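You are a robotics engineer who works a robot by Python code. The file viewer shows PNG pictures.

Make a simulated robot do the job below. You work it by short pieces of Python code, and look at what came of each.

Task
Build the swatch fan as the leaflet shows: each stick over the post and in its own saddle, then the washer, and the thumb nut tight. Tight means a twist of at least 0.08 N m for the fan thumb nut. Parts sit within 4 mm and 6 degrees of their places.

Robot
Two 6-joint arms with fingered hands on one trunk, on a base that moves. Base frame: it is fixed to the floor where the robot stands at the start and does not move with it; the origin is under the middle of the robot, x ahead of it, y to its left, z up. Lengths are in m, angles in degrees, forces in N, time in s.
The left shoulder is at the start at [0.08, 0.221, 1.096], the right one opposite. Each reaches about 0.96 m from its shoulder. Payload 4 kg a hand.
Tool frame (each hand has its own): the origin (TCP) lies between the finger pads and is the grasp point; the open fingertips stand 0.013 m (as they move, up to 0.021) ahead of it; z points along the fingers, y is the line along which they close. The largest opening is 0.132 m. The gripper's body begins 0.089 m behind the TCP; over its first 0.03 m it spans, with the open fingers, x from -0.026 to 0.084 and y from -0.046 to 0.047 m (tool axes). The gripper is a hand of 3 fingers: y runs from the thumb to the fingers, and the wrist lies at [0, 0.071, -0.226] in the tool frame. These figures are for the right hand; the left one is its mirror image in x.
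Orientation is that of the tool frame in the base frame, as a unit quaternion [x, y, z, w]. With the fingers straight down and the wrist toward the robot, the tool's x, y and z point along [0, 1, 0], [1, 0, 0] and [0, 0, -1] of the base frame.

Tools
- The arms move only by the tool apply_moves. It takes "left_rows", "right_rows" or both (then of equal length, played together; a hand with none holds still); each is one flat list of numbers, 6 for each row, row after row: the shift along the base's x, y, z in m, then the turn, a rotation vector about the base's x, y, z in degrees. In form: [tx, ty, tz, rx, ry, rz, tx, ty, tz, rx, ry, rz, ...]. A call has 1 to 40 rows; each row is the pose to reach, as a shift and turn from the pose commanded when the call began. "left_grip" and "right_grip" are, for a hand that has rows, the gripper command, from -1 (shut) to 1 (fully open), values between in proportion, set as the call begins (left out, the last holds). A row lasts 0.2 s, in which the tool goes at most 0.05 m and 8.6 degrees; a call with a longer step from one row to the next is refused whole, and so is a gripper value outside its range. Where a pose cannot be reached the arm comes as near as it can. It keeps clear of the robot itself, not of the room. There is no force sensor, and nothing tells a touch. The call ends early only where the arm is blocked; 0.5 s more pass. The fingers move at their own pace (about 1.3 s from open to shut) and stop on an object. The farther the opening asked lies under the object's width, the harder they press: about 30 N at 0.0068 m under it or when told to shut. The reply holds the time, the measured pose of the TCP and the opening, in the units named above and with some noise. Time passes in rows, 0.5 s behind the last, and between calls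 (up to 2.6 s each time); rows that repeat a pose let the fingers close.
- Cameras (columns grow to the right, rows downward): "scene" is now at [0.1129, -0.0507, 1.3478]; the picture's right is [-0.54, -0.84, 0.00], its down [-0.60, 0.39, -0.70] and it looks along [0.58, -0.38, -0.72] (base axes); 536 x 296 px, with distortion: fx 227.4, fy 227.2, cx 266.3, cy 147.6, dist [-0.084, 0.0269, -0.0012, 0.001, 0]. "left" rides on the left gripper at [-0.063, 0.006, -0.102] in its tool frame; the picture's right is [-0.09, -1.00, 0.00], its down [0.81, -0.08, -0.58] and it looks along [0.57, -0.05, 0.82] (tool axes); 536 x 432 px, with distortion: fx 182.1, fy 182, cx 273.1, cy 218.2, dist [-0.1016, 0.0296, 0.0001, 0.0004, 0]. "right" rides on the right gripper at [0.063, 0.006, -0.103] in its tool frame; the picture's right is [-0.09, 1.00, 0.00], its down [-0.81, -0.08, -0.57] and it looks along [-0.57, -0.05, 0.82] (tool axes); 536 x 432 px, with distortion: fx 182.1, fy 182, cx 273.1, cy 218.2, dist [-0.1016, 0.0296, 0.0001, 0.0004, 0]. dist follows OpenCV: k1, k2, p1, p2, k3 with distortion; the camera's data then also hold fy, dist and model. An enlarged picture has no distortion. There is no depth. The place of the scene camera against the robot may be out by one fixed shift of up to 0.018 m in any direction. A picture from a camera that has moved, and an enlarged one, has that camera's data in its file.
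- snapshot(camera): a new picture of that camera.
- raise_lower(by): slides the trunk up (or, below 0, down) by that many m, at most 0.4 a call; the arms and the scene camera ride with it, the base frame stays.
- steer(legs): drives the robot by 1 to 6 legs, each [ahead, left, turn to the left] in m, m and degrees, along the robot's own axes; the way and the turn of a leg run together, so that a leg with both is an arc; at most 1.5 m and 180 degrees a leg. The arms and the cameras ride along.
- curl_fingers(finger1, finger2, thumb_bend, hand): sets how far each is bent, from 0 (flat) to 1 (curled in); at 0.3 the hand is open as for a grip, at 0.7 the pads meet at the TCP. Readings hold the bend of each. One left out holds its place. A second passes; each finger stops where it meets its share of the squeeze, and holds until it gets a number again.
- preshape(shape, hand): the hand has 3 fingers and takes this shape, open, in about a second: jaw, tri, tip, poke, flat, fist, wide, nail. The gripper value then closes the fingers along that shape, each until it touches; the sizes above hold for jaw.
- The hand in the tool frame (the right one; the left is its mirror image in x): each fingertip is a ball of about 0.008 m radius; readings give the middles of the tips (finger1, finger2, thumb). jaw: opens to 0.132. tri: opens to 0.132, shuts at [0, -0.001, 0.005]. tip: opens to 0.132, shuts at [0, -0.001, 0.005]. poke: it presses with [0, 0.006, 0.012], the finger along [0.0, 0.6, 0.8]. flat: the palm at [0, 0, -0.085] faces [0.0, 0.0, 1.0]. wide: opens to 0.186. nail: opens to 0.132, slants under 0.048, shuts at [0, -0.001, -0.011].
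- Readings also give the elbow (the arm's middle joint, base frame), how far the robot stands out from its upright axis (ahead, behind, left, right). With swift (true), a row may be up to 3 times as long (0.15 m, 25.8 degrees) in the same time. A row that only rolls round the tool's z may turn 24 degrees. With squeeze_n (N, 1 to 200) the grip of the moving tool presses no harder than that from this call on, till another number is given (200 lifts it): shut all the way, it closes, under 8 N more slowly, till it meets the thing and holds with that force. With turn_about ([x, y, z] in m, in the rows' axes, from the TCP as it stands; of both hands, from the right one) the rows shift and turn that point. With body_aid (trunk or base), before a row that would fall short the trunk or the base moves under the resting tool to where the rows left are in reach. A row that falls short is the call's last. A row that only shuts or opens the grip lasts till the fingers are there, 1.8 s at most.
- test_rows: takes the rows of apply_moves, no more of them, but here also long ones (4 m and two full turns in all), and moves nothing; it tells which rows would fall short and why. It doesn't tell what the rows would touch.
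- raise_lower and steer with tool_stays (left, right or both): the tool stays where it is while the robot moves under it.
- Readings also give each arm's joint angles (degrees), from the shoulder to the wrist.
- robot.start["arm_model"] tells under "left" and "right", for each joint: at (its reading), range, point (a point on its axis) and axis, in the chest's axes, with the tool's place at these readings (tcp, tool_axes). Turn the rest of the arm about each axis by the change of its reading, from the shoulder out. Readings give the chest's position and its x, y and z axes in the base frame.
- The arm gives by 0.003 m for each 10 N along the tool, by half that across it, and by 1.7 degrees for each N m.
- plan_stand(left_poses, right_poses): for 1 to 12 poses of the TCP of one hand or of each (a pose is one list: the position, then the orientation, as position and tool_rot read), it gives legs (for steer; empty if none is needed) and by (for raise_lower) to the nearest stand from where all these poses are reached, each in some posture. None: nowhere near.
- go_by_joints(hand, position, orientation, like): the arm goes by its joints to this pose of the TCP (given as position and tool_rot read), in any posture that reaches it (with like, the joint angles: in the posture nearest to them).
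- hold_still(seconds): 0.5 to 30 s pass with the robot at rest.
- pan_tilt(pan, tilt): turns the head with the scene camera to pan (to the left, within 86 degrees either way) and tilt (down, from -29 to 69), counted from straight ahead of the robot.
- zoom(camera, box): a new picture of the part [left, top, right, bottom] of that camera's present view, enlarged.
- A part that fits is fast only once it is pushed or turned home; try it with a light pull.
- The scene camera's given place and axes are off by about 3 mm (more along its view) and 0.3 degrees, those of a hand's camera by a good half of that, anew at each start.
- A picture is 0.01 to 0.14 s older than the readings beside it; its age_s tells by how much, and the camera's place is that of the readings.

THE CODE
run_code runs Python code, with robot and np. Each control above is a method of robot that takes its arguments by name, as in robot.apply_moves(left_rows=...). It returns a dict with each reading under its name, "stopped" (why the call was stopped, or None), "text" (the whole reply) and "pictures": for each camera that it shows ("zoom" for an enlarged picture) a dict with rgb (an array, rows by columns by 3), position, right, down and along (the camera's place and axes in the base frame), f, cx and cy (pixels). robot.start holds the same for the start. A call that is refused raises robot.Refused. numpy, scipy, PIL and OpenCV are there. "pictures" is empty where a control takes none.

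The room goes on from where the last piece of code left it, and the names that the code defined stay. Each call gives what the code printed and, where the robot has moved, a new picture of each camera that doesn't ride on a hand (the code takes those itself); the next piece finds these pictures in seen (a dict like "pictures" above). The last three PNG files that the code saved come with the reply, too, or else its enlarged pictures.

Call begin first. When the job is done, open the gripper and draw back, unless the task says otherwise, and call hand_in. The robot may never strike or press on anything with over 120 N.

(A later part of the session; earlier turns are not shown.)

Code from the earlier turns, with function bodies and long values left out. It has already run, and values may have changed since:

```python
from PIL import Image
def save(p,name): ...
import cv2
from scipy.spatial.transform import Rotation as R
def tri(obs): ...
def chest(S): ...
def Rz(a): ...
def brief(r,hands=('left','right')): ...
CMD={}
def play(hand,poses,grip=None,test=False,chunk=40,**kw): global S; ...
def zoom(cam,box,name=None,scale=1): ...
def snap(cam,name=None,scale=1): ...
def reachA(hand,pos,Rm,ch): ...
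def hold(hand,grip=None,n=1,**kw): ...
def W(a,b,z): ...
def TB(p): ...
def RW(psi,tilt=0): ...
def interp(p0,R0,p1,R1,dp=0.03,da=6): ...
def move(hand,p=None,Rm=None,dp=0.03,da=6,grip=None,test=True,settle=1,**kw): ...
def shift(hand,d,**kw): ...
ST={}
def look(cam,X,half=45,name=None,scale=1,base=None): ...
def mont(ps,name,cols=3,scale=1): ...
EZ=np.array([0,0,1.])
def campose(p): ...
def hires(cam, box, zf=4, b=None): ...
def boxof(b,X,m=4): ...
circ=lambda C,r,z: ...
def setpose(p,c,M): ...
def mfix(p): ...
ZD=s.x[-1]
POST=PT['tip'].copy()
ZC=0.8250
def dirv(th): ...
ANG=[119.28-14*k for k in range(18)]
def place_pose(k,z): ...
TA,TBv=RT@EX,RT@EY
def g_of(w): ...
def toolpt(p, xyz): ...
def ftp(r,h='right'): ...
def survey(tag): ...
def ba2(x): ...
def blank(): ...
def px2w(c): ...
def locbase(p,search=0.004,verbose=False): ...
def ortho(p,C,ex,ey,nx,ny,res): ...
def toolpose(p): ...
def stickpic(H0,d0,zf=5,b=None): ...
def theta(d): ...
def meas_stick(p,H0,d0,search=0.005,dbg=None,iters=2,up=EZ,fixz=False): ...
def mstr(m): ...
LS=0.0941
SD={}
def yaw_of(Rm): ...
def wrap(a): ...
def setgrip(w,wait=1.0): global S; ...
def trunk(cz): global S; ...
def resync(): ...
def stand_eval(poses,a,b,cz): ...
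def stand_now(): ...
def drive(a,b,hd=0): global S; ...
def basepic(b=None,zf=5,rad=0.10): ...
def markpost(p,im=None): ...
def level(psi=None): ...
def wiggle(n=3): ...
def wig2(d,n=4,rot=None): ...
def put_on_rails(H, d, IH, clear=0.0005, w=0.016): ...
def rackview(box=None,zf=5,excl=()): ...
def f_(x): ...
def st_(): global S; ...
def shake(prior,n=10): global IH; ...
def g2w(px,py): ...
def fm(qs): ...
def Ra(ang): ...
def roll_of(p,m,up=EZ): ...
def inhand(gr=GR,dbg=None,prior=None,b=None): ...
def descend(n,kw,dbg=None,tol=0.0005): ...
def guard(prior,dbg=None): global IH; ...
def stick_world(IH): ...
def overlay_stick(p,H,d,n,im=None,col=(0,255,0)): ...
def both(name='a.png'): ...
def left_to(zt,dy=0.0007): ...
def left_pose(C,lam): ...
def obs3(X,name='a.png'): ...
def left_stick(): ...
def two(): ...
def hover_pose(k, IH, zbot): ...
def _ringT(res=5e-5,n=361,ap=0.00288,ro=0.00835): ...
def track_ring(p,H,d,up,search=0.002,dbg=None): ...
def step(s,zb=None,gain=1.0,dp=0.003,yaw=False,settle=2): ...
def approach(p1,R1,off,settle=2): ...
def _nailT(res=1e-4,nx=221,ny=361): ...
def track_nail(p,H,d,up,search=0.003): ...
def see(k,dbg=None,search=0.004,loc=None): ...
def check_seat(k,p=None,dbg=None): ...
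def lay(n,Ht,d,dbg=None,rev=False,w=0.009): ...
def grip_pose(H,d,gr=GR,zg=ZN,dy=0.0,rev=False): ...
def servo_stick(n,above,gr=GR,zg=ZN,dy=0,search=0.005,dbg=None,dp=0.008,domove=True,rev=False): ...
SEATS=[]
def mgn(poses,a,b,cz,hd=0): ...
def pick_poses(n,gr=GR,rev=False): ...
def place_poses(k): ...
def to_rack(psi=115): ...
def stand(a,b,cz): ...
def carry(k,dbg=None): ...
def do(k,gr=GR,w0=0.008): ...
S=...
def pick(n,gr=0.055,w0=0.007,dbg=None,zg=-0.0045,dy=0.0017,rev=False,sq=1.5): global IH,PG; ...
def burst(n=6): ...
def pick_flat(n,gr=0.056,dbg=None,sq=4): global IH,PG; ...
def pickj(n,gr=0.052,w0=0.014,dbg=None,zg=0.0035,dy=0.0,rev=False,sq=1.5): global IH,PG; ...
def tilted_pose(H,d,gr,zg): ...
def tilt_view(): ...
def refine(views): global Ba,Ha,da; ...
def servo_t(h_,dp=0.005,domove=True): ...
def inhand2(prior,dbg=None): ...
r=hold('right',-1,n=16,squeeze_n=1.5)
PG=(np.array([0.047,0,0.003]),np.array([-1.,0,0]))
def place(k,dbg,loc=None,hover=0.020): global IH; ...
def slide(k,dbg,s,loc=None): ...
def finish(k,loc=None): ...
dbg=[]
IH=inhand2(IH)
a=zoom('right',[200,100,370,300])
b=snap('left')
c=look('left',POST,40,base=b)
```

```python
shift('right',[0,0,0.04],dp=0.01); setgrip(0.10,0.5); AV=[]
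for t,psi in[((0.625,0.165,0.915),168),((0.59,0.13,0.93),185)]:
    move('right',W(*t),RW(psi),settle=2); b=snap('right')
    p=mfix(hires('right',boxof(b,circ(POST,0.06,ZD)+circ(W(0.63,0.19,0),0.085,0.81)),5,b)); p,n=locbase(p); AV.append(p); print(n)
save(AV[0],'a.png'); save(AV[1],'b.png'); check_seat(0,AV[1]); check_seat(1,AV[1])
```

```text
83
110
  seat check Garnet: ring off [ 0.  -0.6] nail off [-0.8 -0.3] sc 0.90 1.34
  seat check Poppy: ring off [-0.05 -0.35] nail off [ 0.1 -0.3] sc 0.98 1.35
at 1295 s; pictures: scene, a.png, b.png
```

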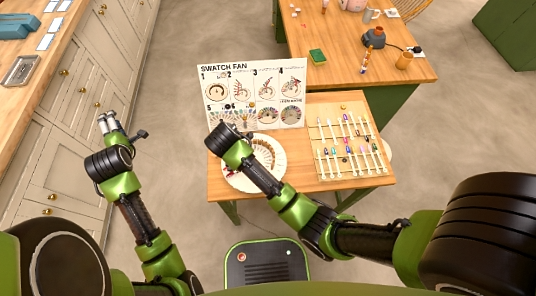

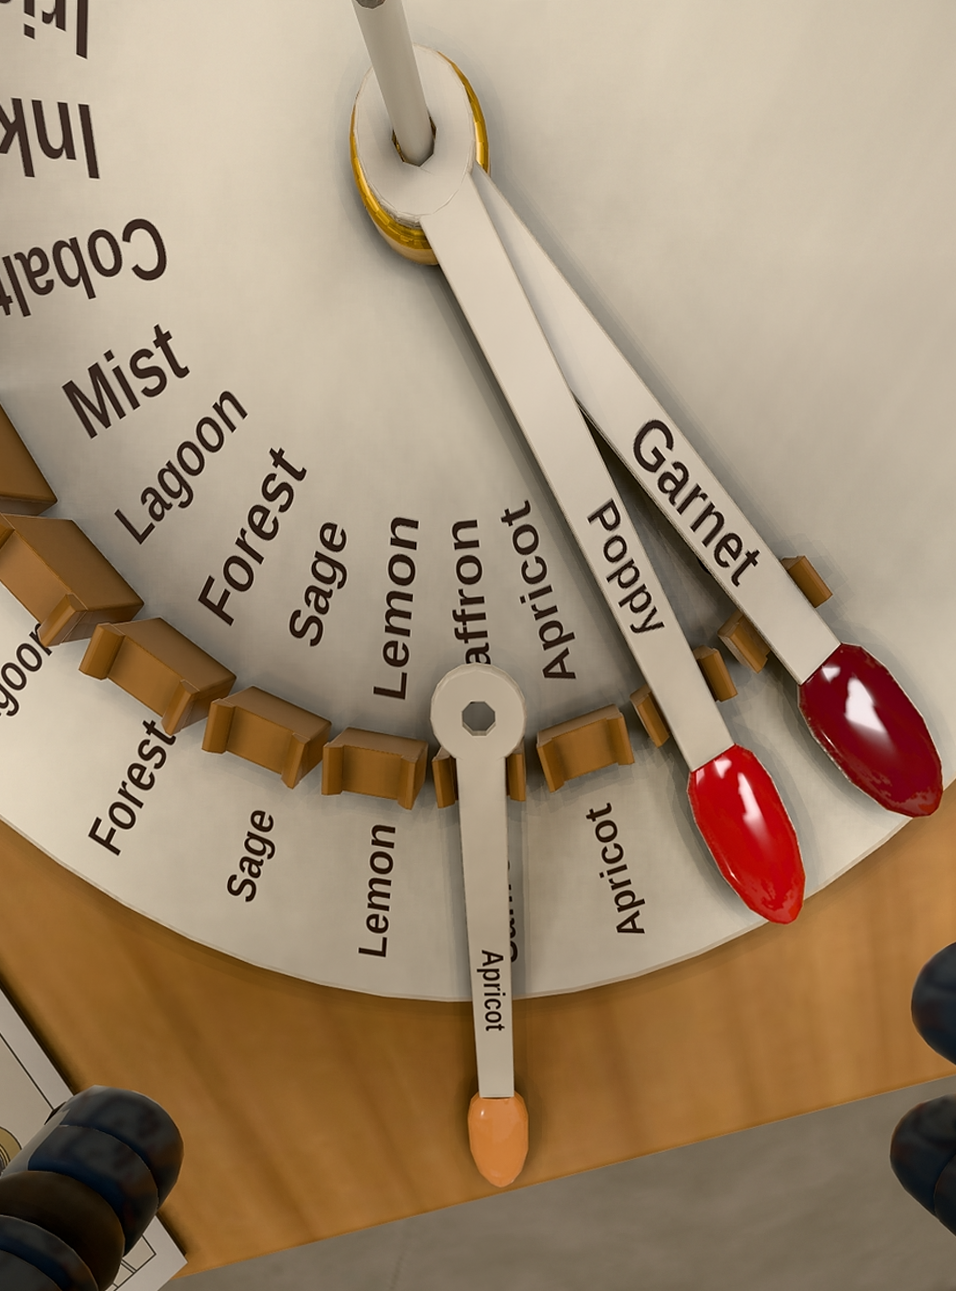

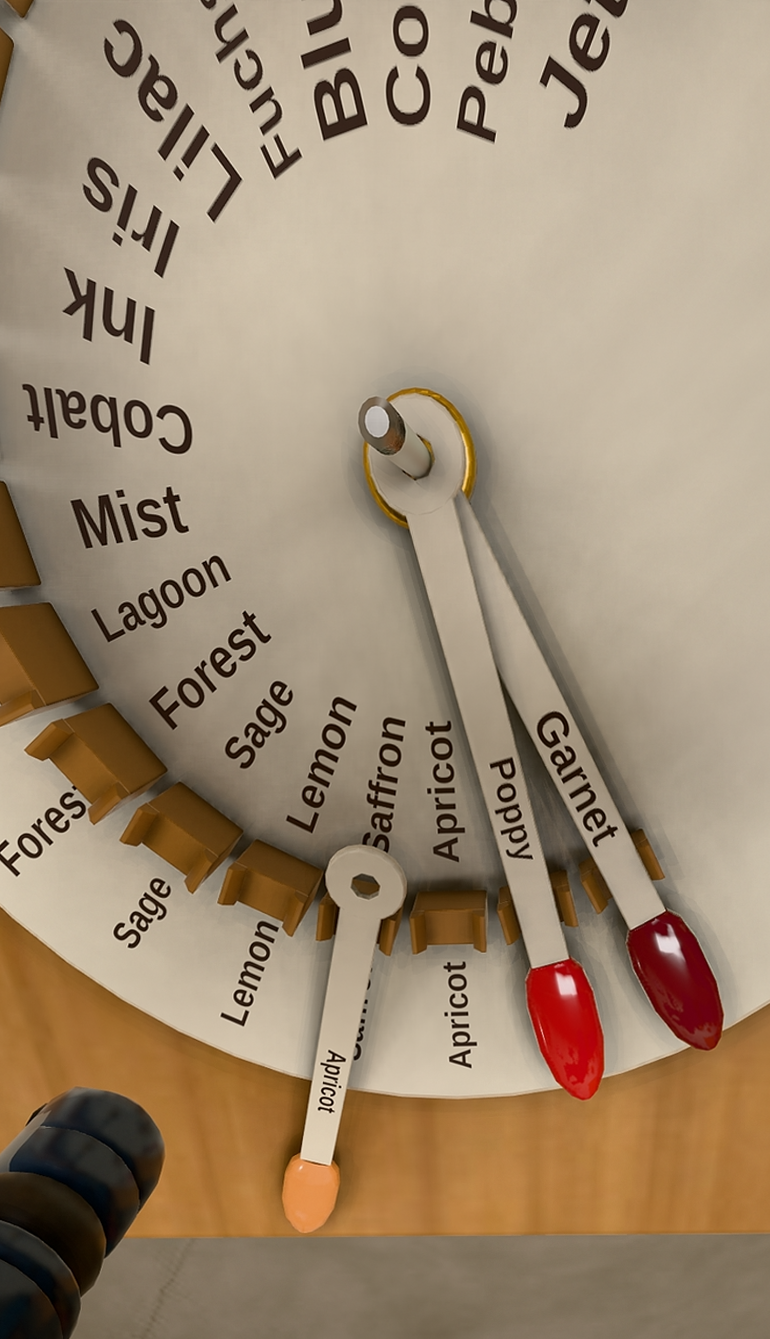

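```python
Ha,e1=tri([(AV[0],478,718),(AV[1],365,885)]); Ba,e2=tri([(AV[0],496,1098),(AV[1],317,1162)]); da=(Ba-Ha)/np.linalg.norm(Ba-Ha)
print(TB(Ha),e1,TB(Ba),e2,np.linalg.norm(Ba-Ha),theta(da),np.degrees(np.arcsin(da[2])))
gp,gR,up=tilted_pose(Ha,da,0.055,-0.0042); print(TB(gp),fm([reachA('right',gp+EZ*h_,gR,chest(S)) for h_ in(0,0.04)]))
S=robot.preshape(shape='nail',hand='right')
move('right',gp+EZ*0.07,gR,squeeze_n=8); move('right',gp+EZ*0.03,gR,dp=0.01,settle=2); setgrip(0.03,0.5)
def tilt_view():
    b=snap('right'); p=mfix(hires('right',boxof(b,circ(POST,0.05,ZD)+circ(W(0.63,0.17,0),0.09,0.81)),5,b)); p,n=locbase(p); return p
AV.append(tilt_view()); refine(AV)
gp,gR,up=tilted_pose(Ha,da,0.055,-0.0042)
print('roll',roll_of(AV[-1],dict(H=Ha,d=da),up))
im=overlay_stick(AV[-1],Ha,da,up); Image.fromarray(im).resize((im.shape[1]*2//3,im.shape[0]*2//3)).save('a.png')
```

```text
[0.6227 0.126  0.8384] [1.2251428992250635e-05, 1.2251428992181991e-05] [0.6497 0.214  0.8093] [0.00029650943968279384, 0.00029650943968292855] 0.09652282232987483 72.92269982183004 -17.522517396806307
[0.6377 0.175  0.8178] [None, [-48, 39, 38, -44, -77, -111]]
[0.6226 0.126  0.8395] [0.     0.0001 0.0001] [0.6491 0.2118 0.8128] [0.0001 0.     0.    ] L 93.69 72.84162492143344 -16.550791021887072
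roll 1.1986460647930481
at 1302 s; pictures: scene, a.png
```

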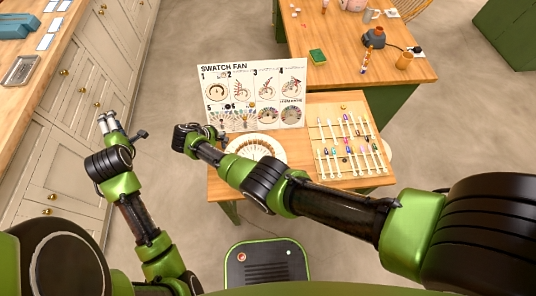

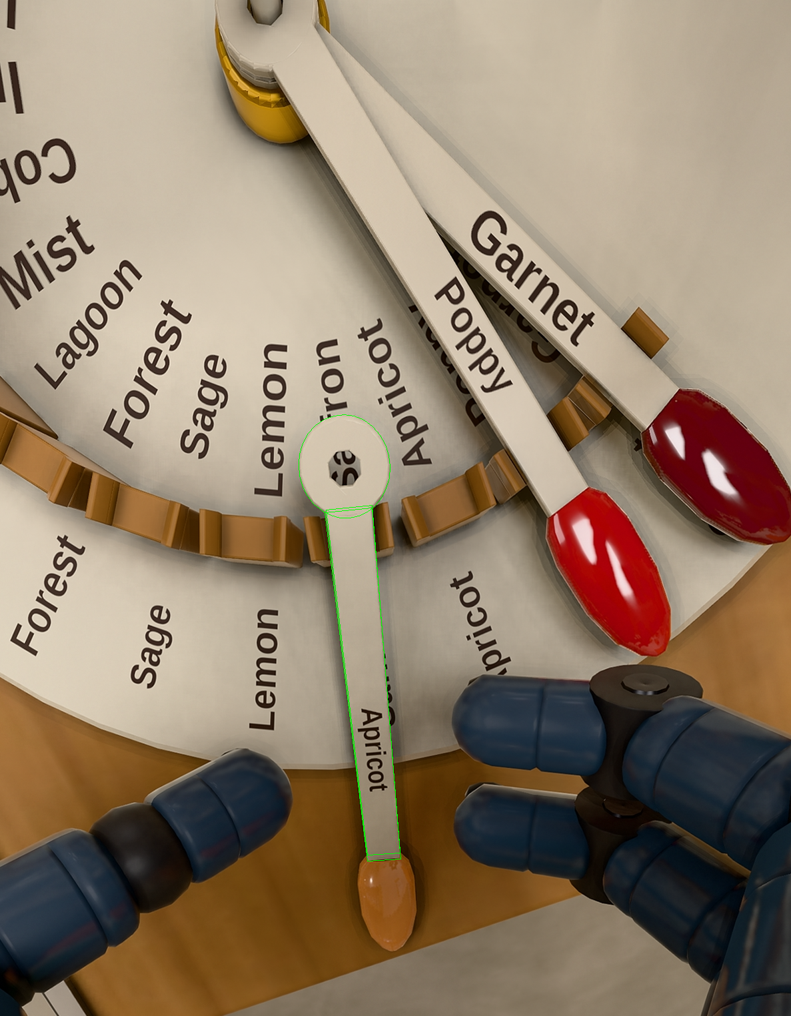

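```python
sl=np.radians(16.4); da=dirv(72.85)*np.cos(sl)-EZ*np.sin(sl); gp,gR,up=tilted_pose(Ha,da,0.055,-0.0043); gp=gp+gR[:,1]*0.0015
shift('right',[0,0,0.06]); trunk(1.40); setgrip(0.016,0.5); setgrip(0.008,1.5)
move('right',gp+EZ*0.03,gR,dp=0.01,settle=2); brief(S,('right',))
servo_t(0.012); servo_t(0.003); servo_t(0,0.002)
for i in range(3):
    dl,p=servo_t(0,domove=False)
    if abs(dl@up)<0.0005 and np.linalg.norm(dl)<0.0018: break
    shift('right',up*(dl@up)*0.7+(dl-up*(dl@up))*0.3,dp=0.002,settle=2)
else: raise RuntimeError('not settled')
r=hold('right',-1,n=10,squeeze_n=4); print(ftp(r)); PG=(np.array([0.055,-0.0015,-0.004]),np.array([-1.,0,0])); IH=inhand2(PG)
shift('right',EZ*0.007,dp=0.002,settle=2); print(ftp(S)); IH=inhand2(IH)
zoom('right',[200,100,370,300],'a.png',1.3)
```

```text
right [ 0.6561 -0.0639  0.8507] [-0.43   0.891 -0.064 -0.131] w 0.0078 q [-48.4, 34.5, 0.0, 54.1, -42.9, -85.4, -117.7]
t 1308.8 stopped None chest [0.1268, -0.0051, 1.4011] [0.1237, -0.0077, -21.0]
[-5.09 -0.94 16.53] [ 0.2  -0.1   0.23]
[-3.17  0.08  8.79] [-0.19  0.05 -0.24]
[-0.3  -0.44  2.59] [-0.2   0.04 -0.22]
[0.36 0.49 0.66] [-0.24  0.09 -0.25]
[ 0.61  0.37 -0.26] [-0.2   0.06 -0.24]
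w 0.5 gap 0.7 [[12.4, 8.0, -10.7], [-11.9, 8.0, -11.0], [-0.4, -9.0, -11.3]][0.74, 0.74, 0.58]
  in hand2 [55.52 -1.83 -3.63] yaw -0.43 sc 1.36 1.17
w 0.5 gap 0.7 [[12.4, 8.0, -10.7], [-11.9, 8.0, -11.0], [-0.4, -9.0, -11.3]][0.74, 0.74, 0.58]
  in hand2 [55.48 -2.22 -3.69] yaw -0.06 sc 1.31 1.16
at 1316 s; pictures: scene, a.png
```

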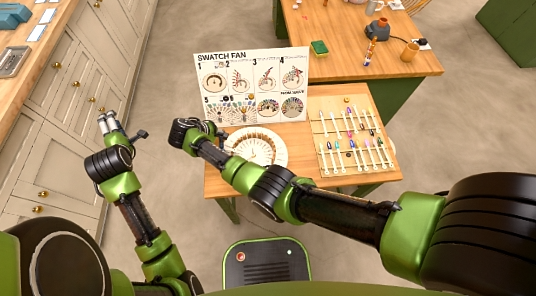

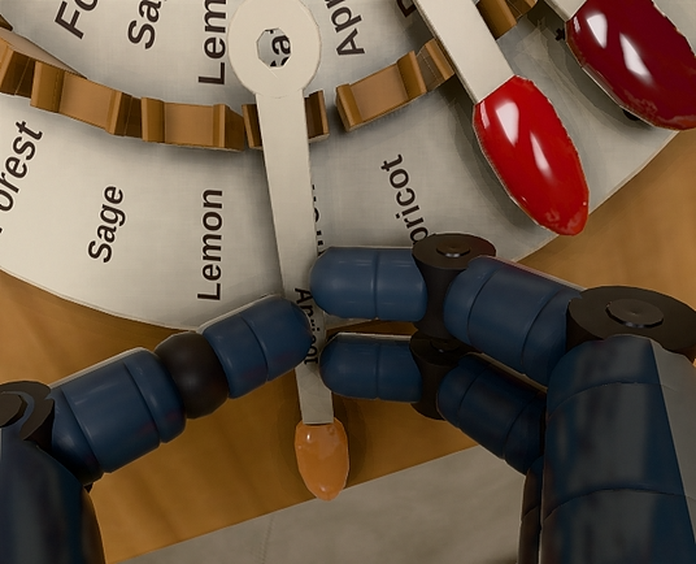

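```python
dbg=[]
ps=[]; lp,lR=CMD['right']
for t,psi,dp in[((0.634,0.172,0.848),163,0.006),((0.535,0.11,0.855),170,0.02),((0.53,0.05,0.862),170,0.02),((0.53,-0.10,0.862),165,0.02),((0.56,-0.20,0.84),125,0.02),((0.568,-0.30,0.832),92,0.02)]:
    ps+=interp(lp,lR,W(*t),RW(psi),dp,5.5); lp,lR=ps[-1]
print(len(ps)); play('right',ps,test=True,chunk=40); print(ftp(S)); guard(PG,dbg)
lay('Apricot',W(0.5135,-0.314,0.8183),dirv(0.3),dbg); mont(dbg,'a.png',2,0.5)
```

```text
36
w 0.2 gap 0.8 [[12.0, 8.2, -9.8], [-11.9, 8.0, -11.0], [-0.4, -9.0, -11.3]][0.74, 0.74, 0.59]
  in hand: hole [55.51 -1.84 -3.81] yaw -0.18 roll -2.7 w 9.00 hd 5.97 n 39 off -0.04
  in hand: hole [55.24 -2.21 -2.08] yaw 0.25 roll -0.4 w 9.19 hd 6.20 n 38 off -0.00
  laid Apricot H [ 0.5131 -0.3135  0.8186] th 0.70 L 94.08 w 8.96 hd 6.06 n 79 off 0.01 sc 106
at 1332 s; pictures: scene, a.png
```

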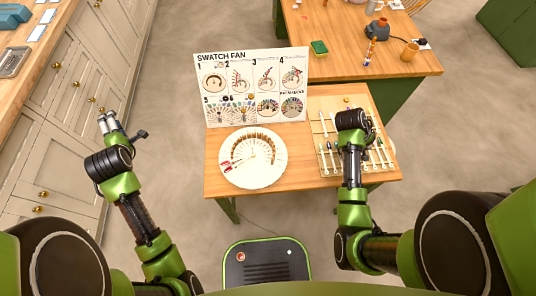

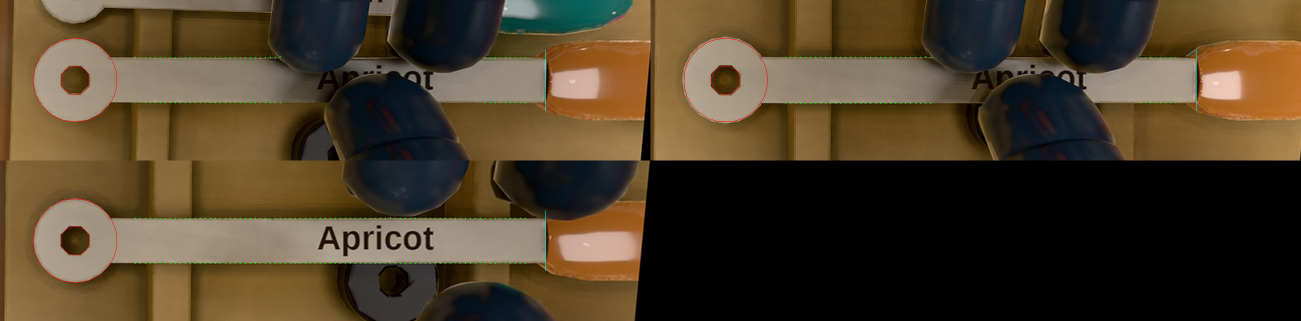

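```python
blank()
def ring3d(p,H,d,up,search=0.002):
    X,sc,o,c=track_ring(p,H,d,up,search); cp=np.array(p['position']); ks=np.arange(-0.005,0.0031,0.0005); ss=[]
    for dz in ks:
        Hk=cp+(X-cp)*(1+dz/((cp-X)@up)); ss.append(track_ring(p,Hk,d,up,0.0003)[1])
    ss=np.array(ss); w=np.clip(ss-(ss.max()-0.15),0,None); dz=(w*ks).sum()/w.sum()
    return cp+(X-cp)*(1+dz/((cp-X)@up)),sc,dz,ss
S=robot.preshape(shape='jaw',hand='right'); setgrip(0.022,0.5); setgrip(0.014,1.5)
kwj=dict(gr=0.052,zg=0.0035,dy=0.0)
servo_stick('Apricot',0.015,**kwj)
for h_ in(0.01,0.0):
    servo_stick('Apricot',h_,dp=0.004,**kwj); dl,p=servo_stick('Apricot',h_,domove=False,**kwj); H,d=SD['Apricot']
    b=mfix(snap('right')); z=mfix(look('right',H,36,base=b)); X,sc,dz,ss=ring3d(z,H,d,EZ); print(dz*1e3,ss.round(2))
```

```text
H [ 0.5139 -0.3139  0.8191] th 0.69 L 94.08 w 8.93 hd 6.06 n 79 off 0.04 sc 103 | err tool [-0.67 -0.29 -1.12] rot [-0.11 -0.22  0.25]
0.40147009826729685 [0.95 1.02 1.1  1.17 1.24 1.32 1.38 1.43 1.46 1.48 1.48 1.48 1.47 1.45 1.43 1.41 1.38]
  H [ 0.5143 -0.3141  0.8193] th 0.67 L 94.13 w 8.89 hd 6.06 n 79 off 0.05 sc 105 | err tool [-0.88 -0.04  0.56] rot [-0.12 -0.15  0.26]
0.6358294826414229 [0.88 0.94 1.01 1.08 1.16 1.24 1.32 1.38 1.43 1.46 1.48 1.47 1.46 1.45 1.43 1.41 1.38]
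at 1341 s; pictures: scene, n.png
```

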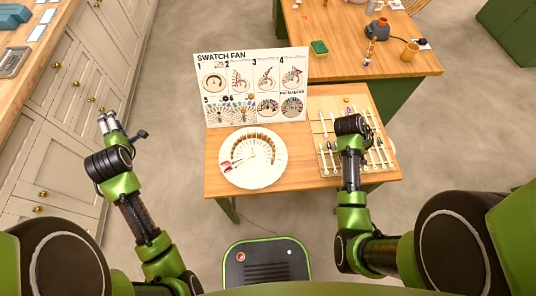

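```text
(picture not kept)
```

```python
def see(k,dbg=None,search=0.004,loc=None):
    b=snap('right'); p=basepic(b,rad=0.085); p2,n=(loc or locbase)(p,search); assert p2 is not None,'no fix'
    tp,tR=toolpose(p2); H=tp+tR@IH[0]; d=tR@IH[1]; up=-tR[:,2]; bb=mfix(b); cp=p2['position']
    z=setpose(look('right',H+d*0.001,36,base=bb),*campose(p2))
    X,sc,o,c=track_ring(z,H,d,up); h=tR.T@(X-tp)
    z2=setpose(look('right',H+d*0.096,36,base=bb),*campose(p2)); Bn,sc2,o2=track_nail(z2,H,d,up,0.0045)
    dn=(Bn-X)/np.linalg.norm(Bn-X); dL=np.linalg.norm(Bn-X)-LS
    try: ro=roll_of(z2,dict(H=Bn-dn*LS,d=dn),up)
    except Exception: ro=float('nan')
    rise=-dL; X3=cp+(X-cp)*(1-rise/((cp-X)@up))
    e=POST-X3; e[2]=0; e0=e+(X-H); e0[2]=0; zb=X3[2]-0.0025
    if dbg is not None:
        o=o.copy(); cv2.circle(o,c,58,(0,255,0),1); cv2.circle(o,c,167,(0,255,0),1); ex=np.cross(d,up); nn=(o.shape[0]-1)/2
        for zz,col in((POST[2],(255,0,0)),(X3[2],(0,0,255))):
            Pq=np.r_[POST[:2],zz]; Pq=cp+(Pq-cp)*((H-cp)@up)/((Pq-cp)@up)
            cv2.drawMarker(o,(int(nn+(Pq-H)@ex/5e-5),int(nn-(Pq-H)@d/5e-5)),col,cv2.MARKER_CROSS,12)
        cv2.putText(o,'%.1f'%((zb-POST[2])*1e3),(5,20),0,0.7,(255,0,0),2); o2=o2[:o.shape[0]]; dbg.append(np.hstack([o,np.pad(o2,((0,o.shape[0]-o2.shape[0]),(0,0),(0,0)))]))
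    dyaw=wrap(ANG[k]-theta(dn)); tcp=tp[2]-ZC-0.0025*k
    print('  n%d sh'%n,((h-IH[0])*1e3).round(1)[:2],'sc %.1f %.1f dL %.1f roll %.0f| e'%(sc,sc2,dL*1e3,ro),(tR.T@e*1e3).round(2)[:2],'tip %.1f tcp %.1f yaw %.1f'%((zb-POST[2])*1e3,tcp*1e3,dyaw))
    return dict(e=e,e0=e0,zb=zb,dyaw=dyaw,sc=sc,sc2=sc2,dL=dL,p=p2,X=X3,d=dn,h=h,dt=tR.T@dn,tcp=tcp,roll=ro,shift=h-IH[0],tR=tR)
def centre(k,dbg,loc=None,hover=0.020):
    global IH
    tp,Rm=hover_pose(k,IH,POST[2]+hover); move('right',tp,Rm,dp=0.02,da=5,settle=2)
    s=see(k,None,0.006,loc)
    def ok(s): assert s['sc']>0.6 and s['sc2']>0.5 and abs(s['roll'])<9 and abs(s['dL'])<0.003,'grip not good'
    ok(s); IH=(s['h'],s['dt'])
    p0,R0=CMD['right']; R1=Rz(s['dyaw'])@R0; p1=p0+s['e']+EZ*(POST[2]+0.002-s['zb'])+R0@IH[0]-R1@IH[0]
    for i in range(8):
        approach(p1,R1,EZ*0.007); s=see(k,dbg if i==0 else None,loc=loc); ok(s); IH=(s['h'],s['dt']); et=s['tR'].T@s['e']
        if abs(et[0])<0.0004 and abs(et[1])<0.00055 and abs(s['dyaw'])<0.6: return s
        R2=Rz(s['dyaw']*0.8)@R1 if abs(s['dyaw'])>0.4 else R1
        p1=p1+s['e']*(0.6 if i==0 else 0.4)+EZ*(POST[2]+0.002-s['zb'])*0.5+R1@IH[0]-R2@IH[0]; R1=R2
    raise RuntimeError('not centred')
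REL=0.0175
def slide(k,dbg,s,loc=None):
    L0=s['dL']; n=0
    while s['tcp']>REL+0.001:
        dz=min(0.0035 if s['zb']>POST[2]-0.004 else 0.005,s['tcp']-REL)
        p0,R0=CMD['right']; R1=Rz(s['dyaw']*0.7)@R0 if abs(s['dyaw'])>0.7 else R0
        move('right',p0+s['e0']*0.4-EZ*dz+R0@IH[0]-R1@IH[0],R1,dp=0.002,settle=1); s1=see(k,dbg if n==1 else None,loc=loc); n+=1
        assert s1['dL']-s['dL']>-0.0012 and s1['dL']-L0>-0.0025 and np.abs(s1['shift']).max()<0.002 and s1['sc2']>0.4 and s1['sc']>0.35 and abs(s1['roll'])<11,'stick moved in hand'
        s=s1
    assert abs(s['dyaw'])<1.2
    finish(k,loc)
def carry(k,dbg=None):
    global IH
    z0=IH[0][2]; psi0=yaw_of(CMD['right'][1]); psi1=ANG[k]+90; mid=psi0+wrap(psi1-psi0)*0.5
    shift('right',[0,0,0.008],dp=0.008)
    move('right',W(0.61,-0.21,0.86),RW(psi0+wrap(psi1-psi0)*0.25),dp=0.02,da=5); h,dt=inhand2(IH); assert abs(h[2]-z0)<0.0015
    move('right',W(0.61,-0.16,0.908),RW(mid),dp=0.02,da=5)
dbg=[]
assert descend('Apricot',kwj,tol=0.0006)
r=hold('right',-1,n=16,squeeze_n=1.5); PG=(np.array([0.052,0,0.003]),np.array([-1.,0,0]))
r=shift('right',[0,0,0.012],dp=0.003,settle=2); print(' ',ftp(r)); guard(PG)
carry(2)
try: s=centre(2,dbg)
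finally: mont(dbg or [np.zeros((8,8,3))],'a.png',3,0.6)
```

```text
H [ 0.5137 -0.314   0.8184] th 0.72 L 94.10 w 8.91 hd 6.06 n 79 off -0.04 sc 103 | err tool [-0.61 -0.75 -0.24] rot [-0.12  0.19  0.32]
  w 8.3 gap 7.2 [[11.0, 12.2, 4.5], [-12.1, 11.5, 4.2], [0.2, -11.6, 4.2]][0.68, 0.68, 0.67]
  in hand: hole [51.18  1.6   3.57] yaw -2.39 roll 2.2 w 8.97 hd 6.14 n 64 off 0.02
  in hand2 [51.3   1.51  3.46] yaw -2.33 sc 1.41 1.02
  n108 sh [ 0.2 -0. ] sc 1.2 1.3 dL 0.2 roll 2| e [ 1.14 -1.01] tip 19.9 tcp 80.0 yaw 0.0
  n105 sh [-0.1 -0.1] sc 1.3 1.2 dL -0.0 roll 2| e [-0.29  0.28] tip 1.8 tcp 61.7 yaw -0.0
at 1359 s; pictures: scene, a.png
```

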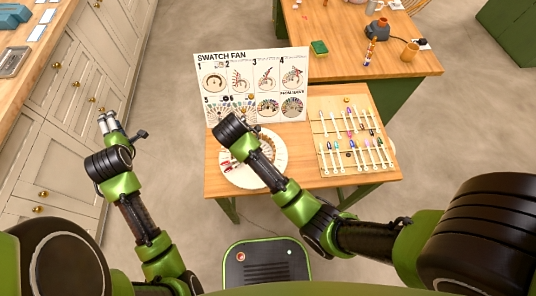

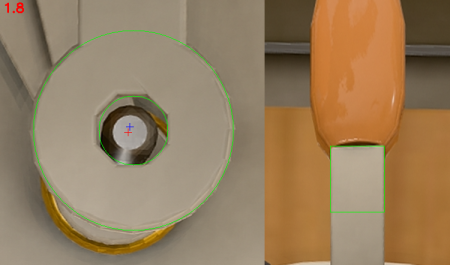

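```python
dbg=[]
try: slide(2,dbg,s)
finally: mont(dbg or [np.zeros((8,8,3))],'a.png',3,0.6)
```

```text
n105 sh [0.1 0.1] sc 1.3 1.2 dL 0.2 roll 2| e [-0.91 -0.19] tip -1.7 tcp 58.4 yaw 0.0
  n103 sh [ 0. -0.] sc 1.4 1.2 dL 0.0 roll 2| e [ 0.08 -0.15] tip -5.0 tcp 55.0 yaw -0.1
  n101 sh [0.2 0.1] sc 1.0 1.2 dL 0.1 roll 2| e [-0.33 -0.02] tip -10.3 tcp 49.8 yaw -0.0
  n99 sh [ 0.3 -0.1] sc 1.0 1.1 dL -0.7 roll 2| e [ 0.22 -0.04] tip -14.2 tcp 45.1 yaw -0.2
  n98 sh [ 0.1 -0.1] sc 0.9 1.1 dL 0.0 roll 2| e [-0.25  0.21] tip -19.9 tcp 40.0 yaw -0.1
  n93 sh [0.1 0. ] sc 0.9 1.1 dL -0.1 roll 2| e [0.09 0.6 ] tip -25.3 tcp 34.6 yaw -0.1
  n92 sh [0.1 0.3] sc 0.9 1.1 dL 0.1 roll 2| e [-0.17  0.02] tip -29.9 tcp 30.1 yaw 0.1
  n89 sh [-0.   0.4] sc 1.0 1.0 dL -0.5 roll 3| e [-0.44  0.11] tip -34.6 tcp 24.9 yaw 0.3
  n87 sh [-0.2 -0.7] sc 1.0 1.0 dL -1.4 roll 2| e [-0.39 -0.24] tip -38.2 tcp 20.3 yaw -0.8
  n84 sh [ 0.2 -0. ] sc 1.0 1.1 dL -0.2 roll 2| e [-0.14 -0.23] tip -42.3 tcp 17.4 yaw 0.2
  seat check Apricot: ring off [-0.2 -0.4] nail off [ 0.3 -0.3] sc 1.06 1.28
at 1374 s; pictures: scene, b.png, a.png
```

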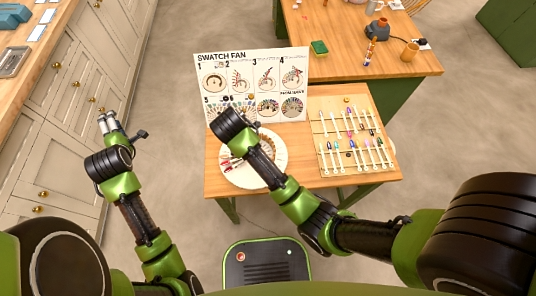

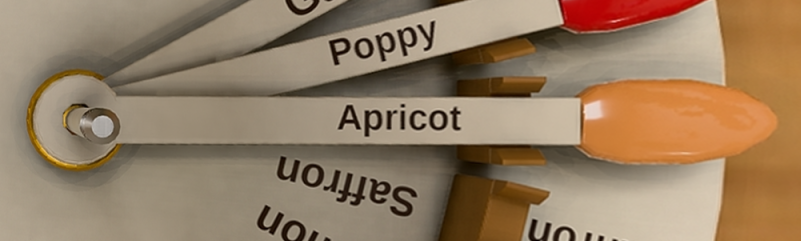

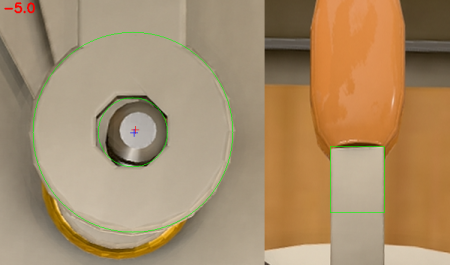

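```python
import inspect
dbg=[]
print(mgn(pick_poses('Saffron',0.052)+place_poses(3),*stand_now()[:2],S['chest position'][2]))
to_rack()
pickj('Saffron',w0=0.012,dbg=dbg)
mont(dbg,'a.png',1,0.5); blank()
```

```text
21.42993669643821
  H [ 0.5128 -0.3717  0.8189] th 0.15 L 94.08 w 8.86 hd 6.06 n 79 off 0.01 sc 101 | err tool [-0.01  0.16  0.47] rot [0.11 0.   0.21]
  w 4.0 gap 6.7 [[12.9, 10.8, 6.5], [-11.9, 10.7, 5.9], [-0.3, -12.2, 5.2]][0.68, 0.68, 0.69]
  in hand: hole [51.86  0.14  4.17] yaw -0.74 roll 1.4 w 8.96 hd 6.11 n 58 off -0.00
at 1394 s; pictures: scene, a.png, n.png
```

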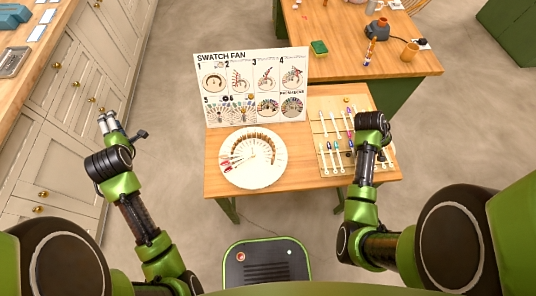

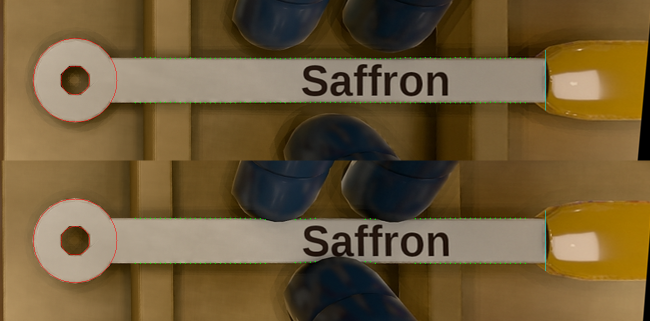

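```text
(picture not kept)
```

```python
dbg=[]
carry(3); s=centre(3,dbg)
mont(dbg,'a.png',1,0.6); blank()
```

```text
in hand2 [51.92  0.15  4.11] yaw -0.68 sc 1.42 1.06
  n98 sh [-0.2 -0.1] sc 1.2 1.3 dL -0.2 roll 2| e [ 0.15 -0.27] tip 21.9 tcp 79.8 yaw 0.1
  n95 sh [0.1 0.1] sc 1.3 1.2 dL -0.1 roll 1| e [ 0.24 -0.98] tip 0.2 tcp 58.3 yaw 0.1
  n95 sh [ 0. -0.] sc 1.3 1.2 dL -0.1 roll 2| e [ 0.02 -0.76] tip 0.7 tcp 58.8 yaw 0.1
  n94 sh [ 0.1 -0. ] sc 1.3 1.2 dL -0.0 roll 2| e [-0.15  0.93] tip 1.2 tcp 59.3 yaw 0.1
  n96 sh [-0.1  0. ] sc 1.3 1.2 dL -0.0 roll 2| e [0.1 0.1] tip 1.8 tcp 59.8 yaw 0.1
at 1409 s; pictures: scene, a.png, n.png
```

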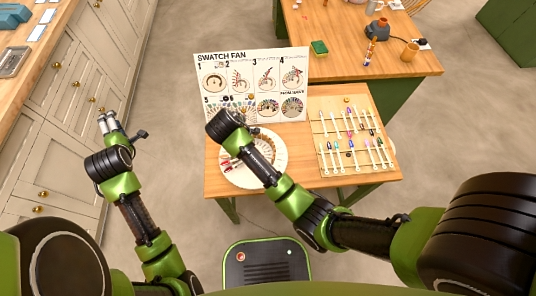

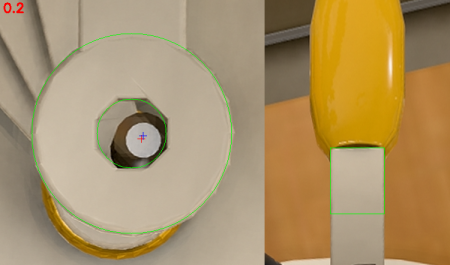

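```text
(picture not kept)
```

```python
dbg=[]
slide(3,dbg,s)
mont(dbg,'a.png',1,0.6); blank()
```

```text
n95 sh [0. 0.] sc 1.3 1.2 dL -0.1 roll 2| e [-0.42 -0.31] tip -1.2 tcp 56.8 yaw 0.1
  n94 sh [0.1 0.1] sc 1.3 1.2 dL 0.1 roll 2| e [ 0.12 -0.06] tip -5.0 tcp 53.2 yaw 0.1
  n90 sh [0.2 0. ] sc 1.2 1.2 dL 0.1 roll 2| e [0.41 0.33] tip -10.8 tcp 47.4 yaw 0.1
  n88 sh [-0.6 -0.4] sc 1.0 1.0 dL -2.5 roll 2| e [0.75 0.45] tip -12.3 tcp 43.4 yaw -0.2
Traceback (most recent call last):
  File "code127", line 2, in <module>
    slide(3,dbg,s)
    ~~~~~^^^^^^^^^
  File "code120", line 41, in slide
    assert s1['dL']-s['dL']>-0.0012 and s1['dL']-L0>-0.0025 and np.abs(s1['shift']).max()<0.002 and s1['sc2']>0.4 and s1['sc']>0.35 and abs(s1['roll'])<11,'stick moved in hand'
           ^^^^^^^^^^^^^^^^^^^^^^^^^^^^^^^^^^^^^^^^^^^^^^^^^^^^^^^^^^^^^^^^^^^^^^^^^^^^^^^^^^^^^^^^^^^^^^^^^^^^^^^^^^^^^^^^^^^^^^^^^^^^^^^^^^^^^^^^^^^^^^^
AssertionError: stick moved in hand
at 1412 s; pictures: scene, 3951_zoom.png, 3952_zoom.png, 3953_zoom.png
```

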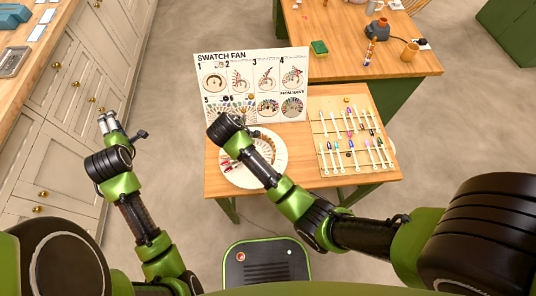

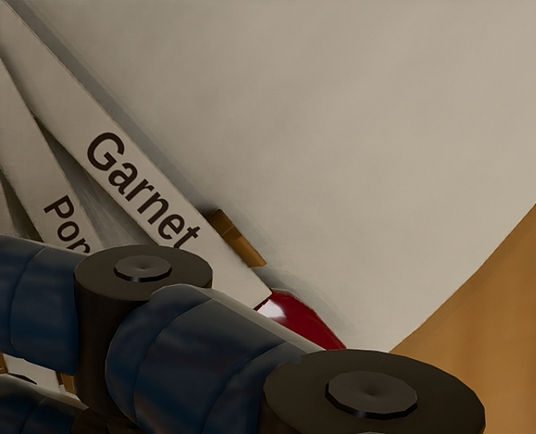

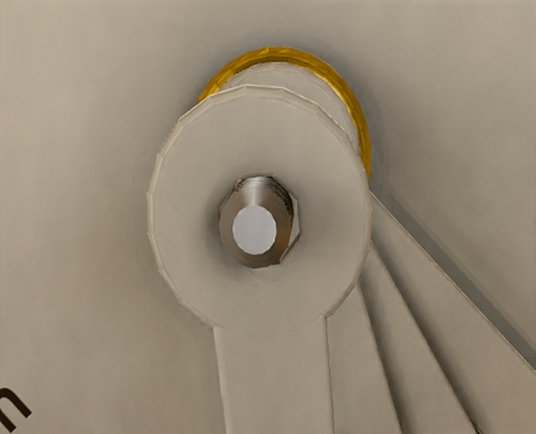

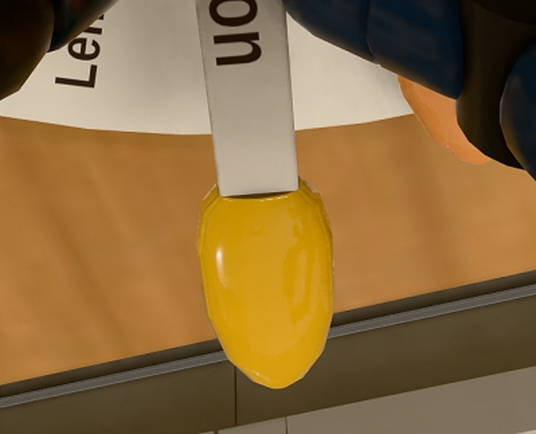

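```python
dbg=[]
s=see(3,dbg)
p0,R0=CMD['right']
move('right',p0+s['e']*0.8,dp=0.002,settle=2); s=see(3,dbg)
mont(dbg,'a.png',2,0.6); blank()
```

```text
n88 sh [-0.6 -0.4] sc 1.0 1.0 dL -2.5 roll 1| e [0.75 0.45] tip -12.3 tcp 43.4 yaw -0.2
  n88 sh [-0.  -0.9] sc 0.9 1.1 dL 0.1 roll 1| e [-0.58 -0.  ] tip -14.6 tcp 43.6 yaw -0.8
at 1413 s; pictures: scene, a.png, n.png
```

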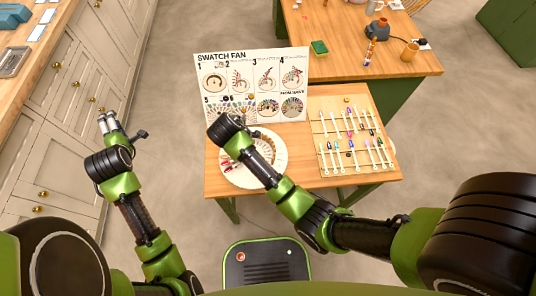

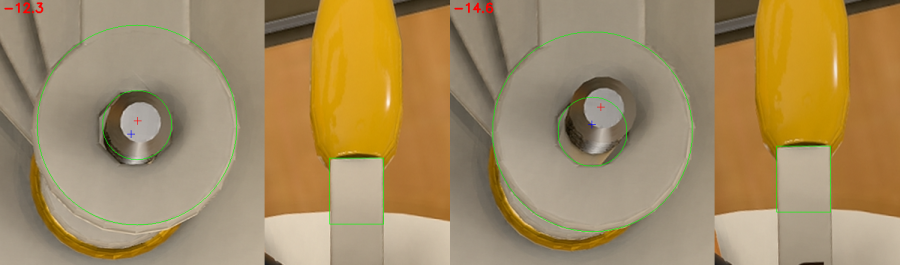

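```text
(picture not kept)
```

```python
def slide(k,dbg,s,loc=None,rel=None):
    global IH
    rel=REL if rel is None else rel; n=0; nb=0
    while s['tcp']>rel+0.001 or s['dL']<-0.0012:
        bound=s['dL']<-0.0010
        dz=0 if bound else min(0.0035 if s['zb']>POST[2]-0.004 else 0.0045,s['tcp']-rel)
        nb=nb+1 if bound else 0
        assert nb<5,'stays bound'
        if nb>=3: dz=-0.002
        p0,R0=CMD['right']; R1=Rz(s['dyaw']*0.7)@R0 if abs(s['dyaw'])>0.7 else R0
        cor=(s['e']*0.6 if bound else (s['e0']+s['e'])*0.2)
        move('right',p0+cor-EZ*dz+R0@IH[0]-R1@IH[0],R1,dp=0.002,settle=1); s1=see(k,dbg if n==1 else None,loc=loc); n+=1
        assert s1['dL']>-0.006 and np.abs(s1['shift']).max()<0.0025 and s1['sc2']>0.4 and s1['sc']>0.35 and abs(s1['roll'])<11,'stick moved in hand'
        s=s1
        if abs(s['dL'])<0.0008: IH=(IH[0]+0.5*s['shift'],s['dt'])
    assert abs(s['dyaw'])<1.3
    finish(k,loc)
dbg=[]; IH=(IH[0]+0.5*s['shift'],s['dt'])
slide(3,dbg,s)
mont(dbg,'a.png',1,0.6); blank()
```

```text
n86 sh [-0.3  0.1] sc 0.8 1.0 dL -1.9 roll 1| e [-0.5   0.23] tip -17.3 tcp 38.9 yaw 0.1
  n87 sh [ 0.2 -0. ] sc 0.9 1.1 dL -0.3 roll 2| e [-0.24  0.1 ] tip -19.7 tcp 38.1 yaw 0.1
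  n86 sh [0.1 0.1] sc 1.0 1.1 dL -0.3 roll 2| e [-0.41 -0.3 ] tip -23.4 tcp 34.4 yaw 0.1
  n81 sh [ 0.1 -0.4] sc 1.0 1.0 dL -0.6 roll 2| e [ 0.17 -0.19] tip -27.3 tcp 30.1 yaw -0.3
  n81 sh [-0.4  0.7] sc 1.1 1.0 dL -1.0 roll 2| e [-0.59 -0.11] tip -31.9 tcp 25.3 yaw 0.5
  n80 sh [0.  0.1] sc 1.1 1.1 dL -0.6 roll 2| e [-0.51 -0.24] tip -37.1 tcp 20.4 yaw -0.0
  n78 sh [-0.1  0.3] sc 1.0 1.1 dL -0.7 roll 1| e [-0.56  0.18] tip -40.3 tcp 17.0 yaw 0.3
  seat check Saffron: ring off [ 0.2  -0.45] nail off [ 0.2 -0.5] sc 1.09 1.31
at 1425 s; pictures: scene, b.png, a.png, n.png
```

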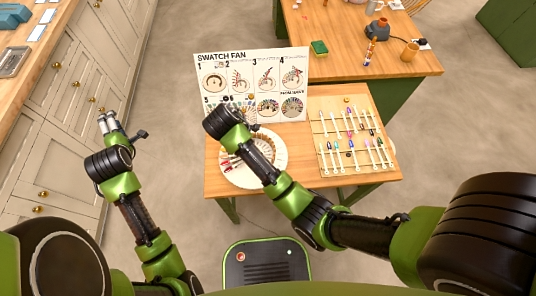

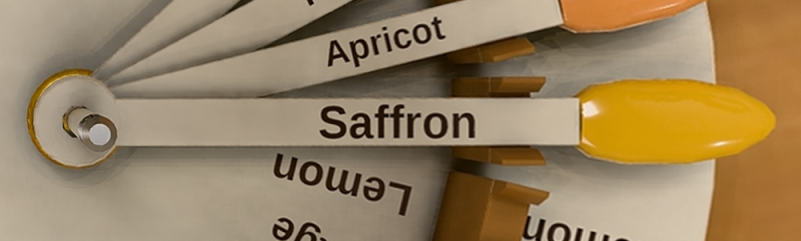

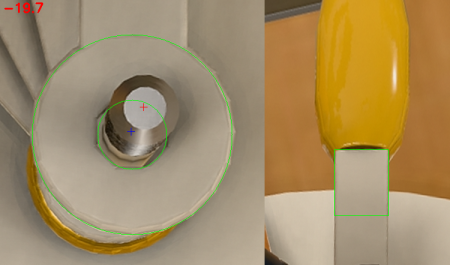

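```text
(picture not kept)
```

```python
ST.pop('Apricot',None); ST.pop('Saffron',None)
def best_stand(poses,As=(0.07,0.10,0.13),Bs=np.arange(-0.1,0.43,0.05),Zs=np.arange(1.36,1.59,0.04),top=5):
    out=[]
    for a in As:
        for b in Bs:
            for cz in Zs: out.append((round(mgn(poses,a,b,cz),1),a,round(b,2),round(cz,2)))
    out.sort(reverse=True); return out[:top]
import time; t0=time.time()
ps=pick_poses('Lemon',0.052)+place_poses(4)
print(mgn(ps,*stand_now()[:2],S['chest position'][2]),mgn(ps,0.13,-0.05,1.42),time.time()-t0)
```

```text
18.244048807609953 22.844528536654522 0.29711055755615234
at 1425 s; pictures: none, as the robot has not moved
```

```python
dbg=[]
to_rack()
pickj('Lemon',gr=0.052,w0=0.014,dbg=dbg)
mont(dbg,'a.png',1,0.5); blank()
```

```text
H [ 0.6744 -0.4735  0.818 ] th 0.24 L 94.09 w 8.89 hd 6.10 n 79 off -0.03 sc 118 | err tool [ 0.1  -0.3   0.63] rot [ 0.06  0.07 -0.28]
  H [ 0.6743 -0.4735  0.818 ] th 0.22 L 94.09 w 8.90 hd 6.11 n 79 off -0.02 sc 122 | err tool [ 0.08 -0.25  0.61] rot [ 0.06  0.07 -0.24]
  H [ 0.6743 -0.4735  0.8181] th 0.22 L 94.11 w 8.90 hd 6.10 n 79 off -0.02 sc 113 | err tool [ 0.06 -0.25  0.6 ] rot [ 0.06  0.07 -0.25]
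  w 5.9 gap 7.6 [[11.7, 11.1, 5.6], [-12.2, 11.8, 4.6], [1.0, -12.4, 4.1]][0.68, 0.68, 0.68]
  in hand: hole [52.01 -1.32  4.24] yaw 0.26 roll 1.3 w 8.94 hd 6.10 n 60 off -0.00
at 1446 s; pictures: scene, a.png, n.png
```

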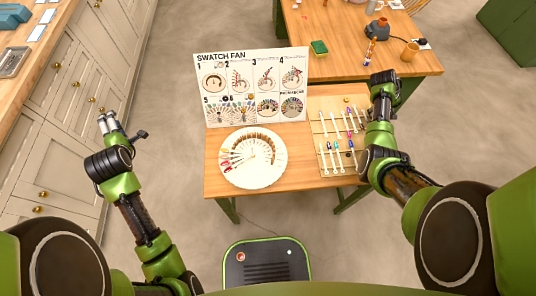

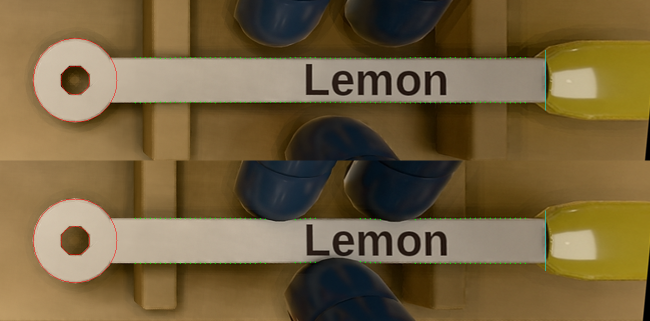

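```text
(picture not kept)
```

```python
dbg=[]
carry(4); s=centre(4,dbg); slide(4,dbg,s)
mont(dbg,'a.png',2,0.5); blank()
```

```text
in hand2 [52.07 -1.22  4.18] yaw 0.26 sc 1.41 1.09
  n89 sh [-0.2  0.1] sc 1.2 1.2 dL -0.2 roll 2| e [ 0.17 -1.04] tip 20.9 tcp 76.4 yaw 0.1
  n90 sh [ 0.  -0.1] sc 1.3 1.1 dL -0.1 roll 2| e [-0.36 -0.24] tip 0.1 tcp 55.7 yaw -0.0
  n89 sh [-0.1 -0.2] sc 1.3 1.1 dL -0.8 roll 2| e [ 0.49 -0.7 ] tip -1.8 tcp 53.0 yaw -0.2
  n87 sh [ 0.  -0.1] sc 1.2 1.1 dL -0.2 roll 1| e [ 0.37 -0.22] tip -6.0 tcp 49.4 yaw -0.1
  n87 sh [-0.3 -0.2] sc 1.0 1.1 dL -1.5 roll 2| e [-0.65  0.29] tip -9.1 tcp 45.1 yaw -0.2
  n87 sh [ 0.  -0.1] sc 0.9 1.1 dL -0.2 roll 2| e [-0.35 -0.26] tip -11.5 tcp 43.9 yaw -0.2
  n83 sh [0.6 0.2] sc 0.9 1.1 dL -0.1 roll 2| e [0.27 0.27] tip -15.1 tcp 40.4 yaw 0.1
  n83 sh [-0.1  0.1] sc 0.9 1.1 dL -0.1 roll 2| e [-0.26  0.49] tip -19.6 tcp 36.0 yaw 0.0
  n82 sh [-0.   0.4] sc 0.9 1.1 dL -0.4 roll 2| e [0.11 0.46] tip -24.3 tcp 31.0 yaw 0.4
  n81 sh [ 0.  -0.2] sc 1.1 1.0 dL -0.3 roll 2| e [-0.44 -0.35] tip -28.5 tcp 26.9 yaw -0.2
  n80 sh [ 0. -0.] sc 1.0 1.1 dL -0.2 roll 2| e [-0.38  0.32] tip -32.6 tcp 22.9 yaw 0.0
  n74 sh [0.1 0. ] sc 1.0 1.1 dL -0.1 roll 2| e [-0.14 -0.34] tip -38.0 tcp 17.6 yaw 0.0
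  seat check Lemon: ring off [ 0.05 -0.55] nail off [-0.2 -0.6] sc 1.15 1.25
at 1473 s; pictures: scene, b.png, a.png, n.png
```

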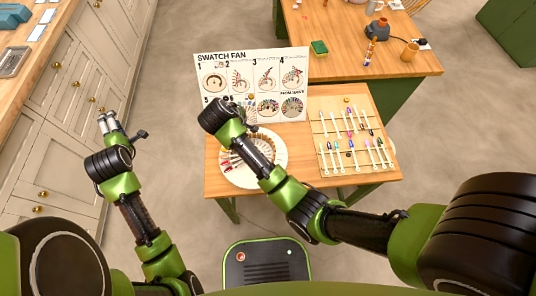

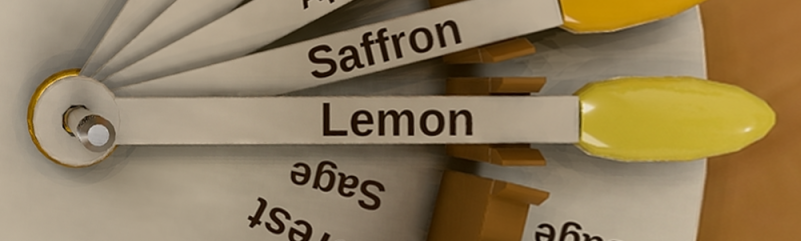

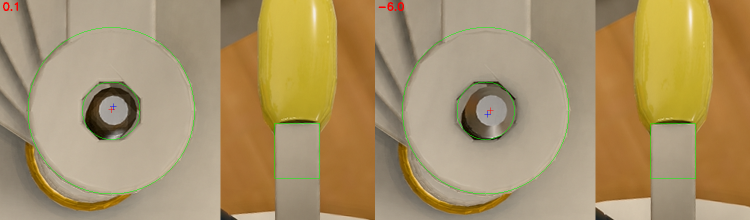

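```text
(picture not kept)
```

```python
ST.pop('Lemon',None)
for n,k,gr in(('Sage',5,.052),('Forest',6,.052),('Lagoon',7,.052),('Mist',8,.067),('Cobalt',9,.052),('Ink',10,.052)):
    ps=pick_poses(n,gr)+place_poses(k)
    print(n,[round(mgn(ps,*st),1) for st in((0.118,0.037,1.40),(0.13,0.15,1.47),(0.13,0.15,1.52),(0.13,0.25,1.47),(0.13,0.25,1.52),(0.13,0.35,1.52))])
```

```text
Sage [np.float64(10.8), np.float64(25.3), np.float64(27.3), np.float64(23.1), np.float64(27.2), np.float64(22.3)]
Forest [np.float64(11.4), np.float64(22.6), np.float64(17.0), np.float64(10.2), -99, -99]
Lagoon [np.float64(4.5), np.float64(15.4), np.float64(21.9), np.float64(21.5), np.float64(24.9), np.float64(15.5)]
Mist [-99, np.float64(8.3), np.float64(-0.3), np.float64(3.9), -99, -99]
Cobalt [-99, np.float64(1.5), np.float64(8.5), np.float64(7.1), np.float64(13.7), -99]
Ink [-99, -99, np.float64(2.5), np.float64(0.3), np.float64(7.1), np.float64(14.1)]
at 1473 s; pictures: none, as the robot has not moved
```

```python
dbg=[]
to_rack(); stand(0.125,0.15,1.47); print(S['chest position'],TB(CMD['right'][0]))
pickj('Sage',gr=0.052,w0=0.014,dbg=dbg)
mont(dbg,'a.png',1,0.5); blank()
```

```text
stand [0.122 0.15  0.1  ]
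[0.1728, 0.0959, 1.471] [ 0.6078 -0.0263  0.9795]
  H [ 0.5134 -0.2168  0.8178] th -0.07 L 94.10 w 8.87 hd 6.08 n 79 off -0.00 sc 101 | err tool [ 0.72  0.67 -0.32] rot [0.11 0.02 0.15]
  w 8.0 gap 7.7 [[12.5, 10.8, 5.7], [-12.4, 11.0, 4.6], [-0.3, -13.1, 4.1]][0.68, 0.68, 0.67]
  in hand: hole [52.76 -0.94  3.04] yaw -0.09 roll 3.2 w 8.95 hd 6.06 n 65 off 0.03
at 1495 s; pictures: scene, a.png, n.png
```

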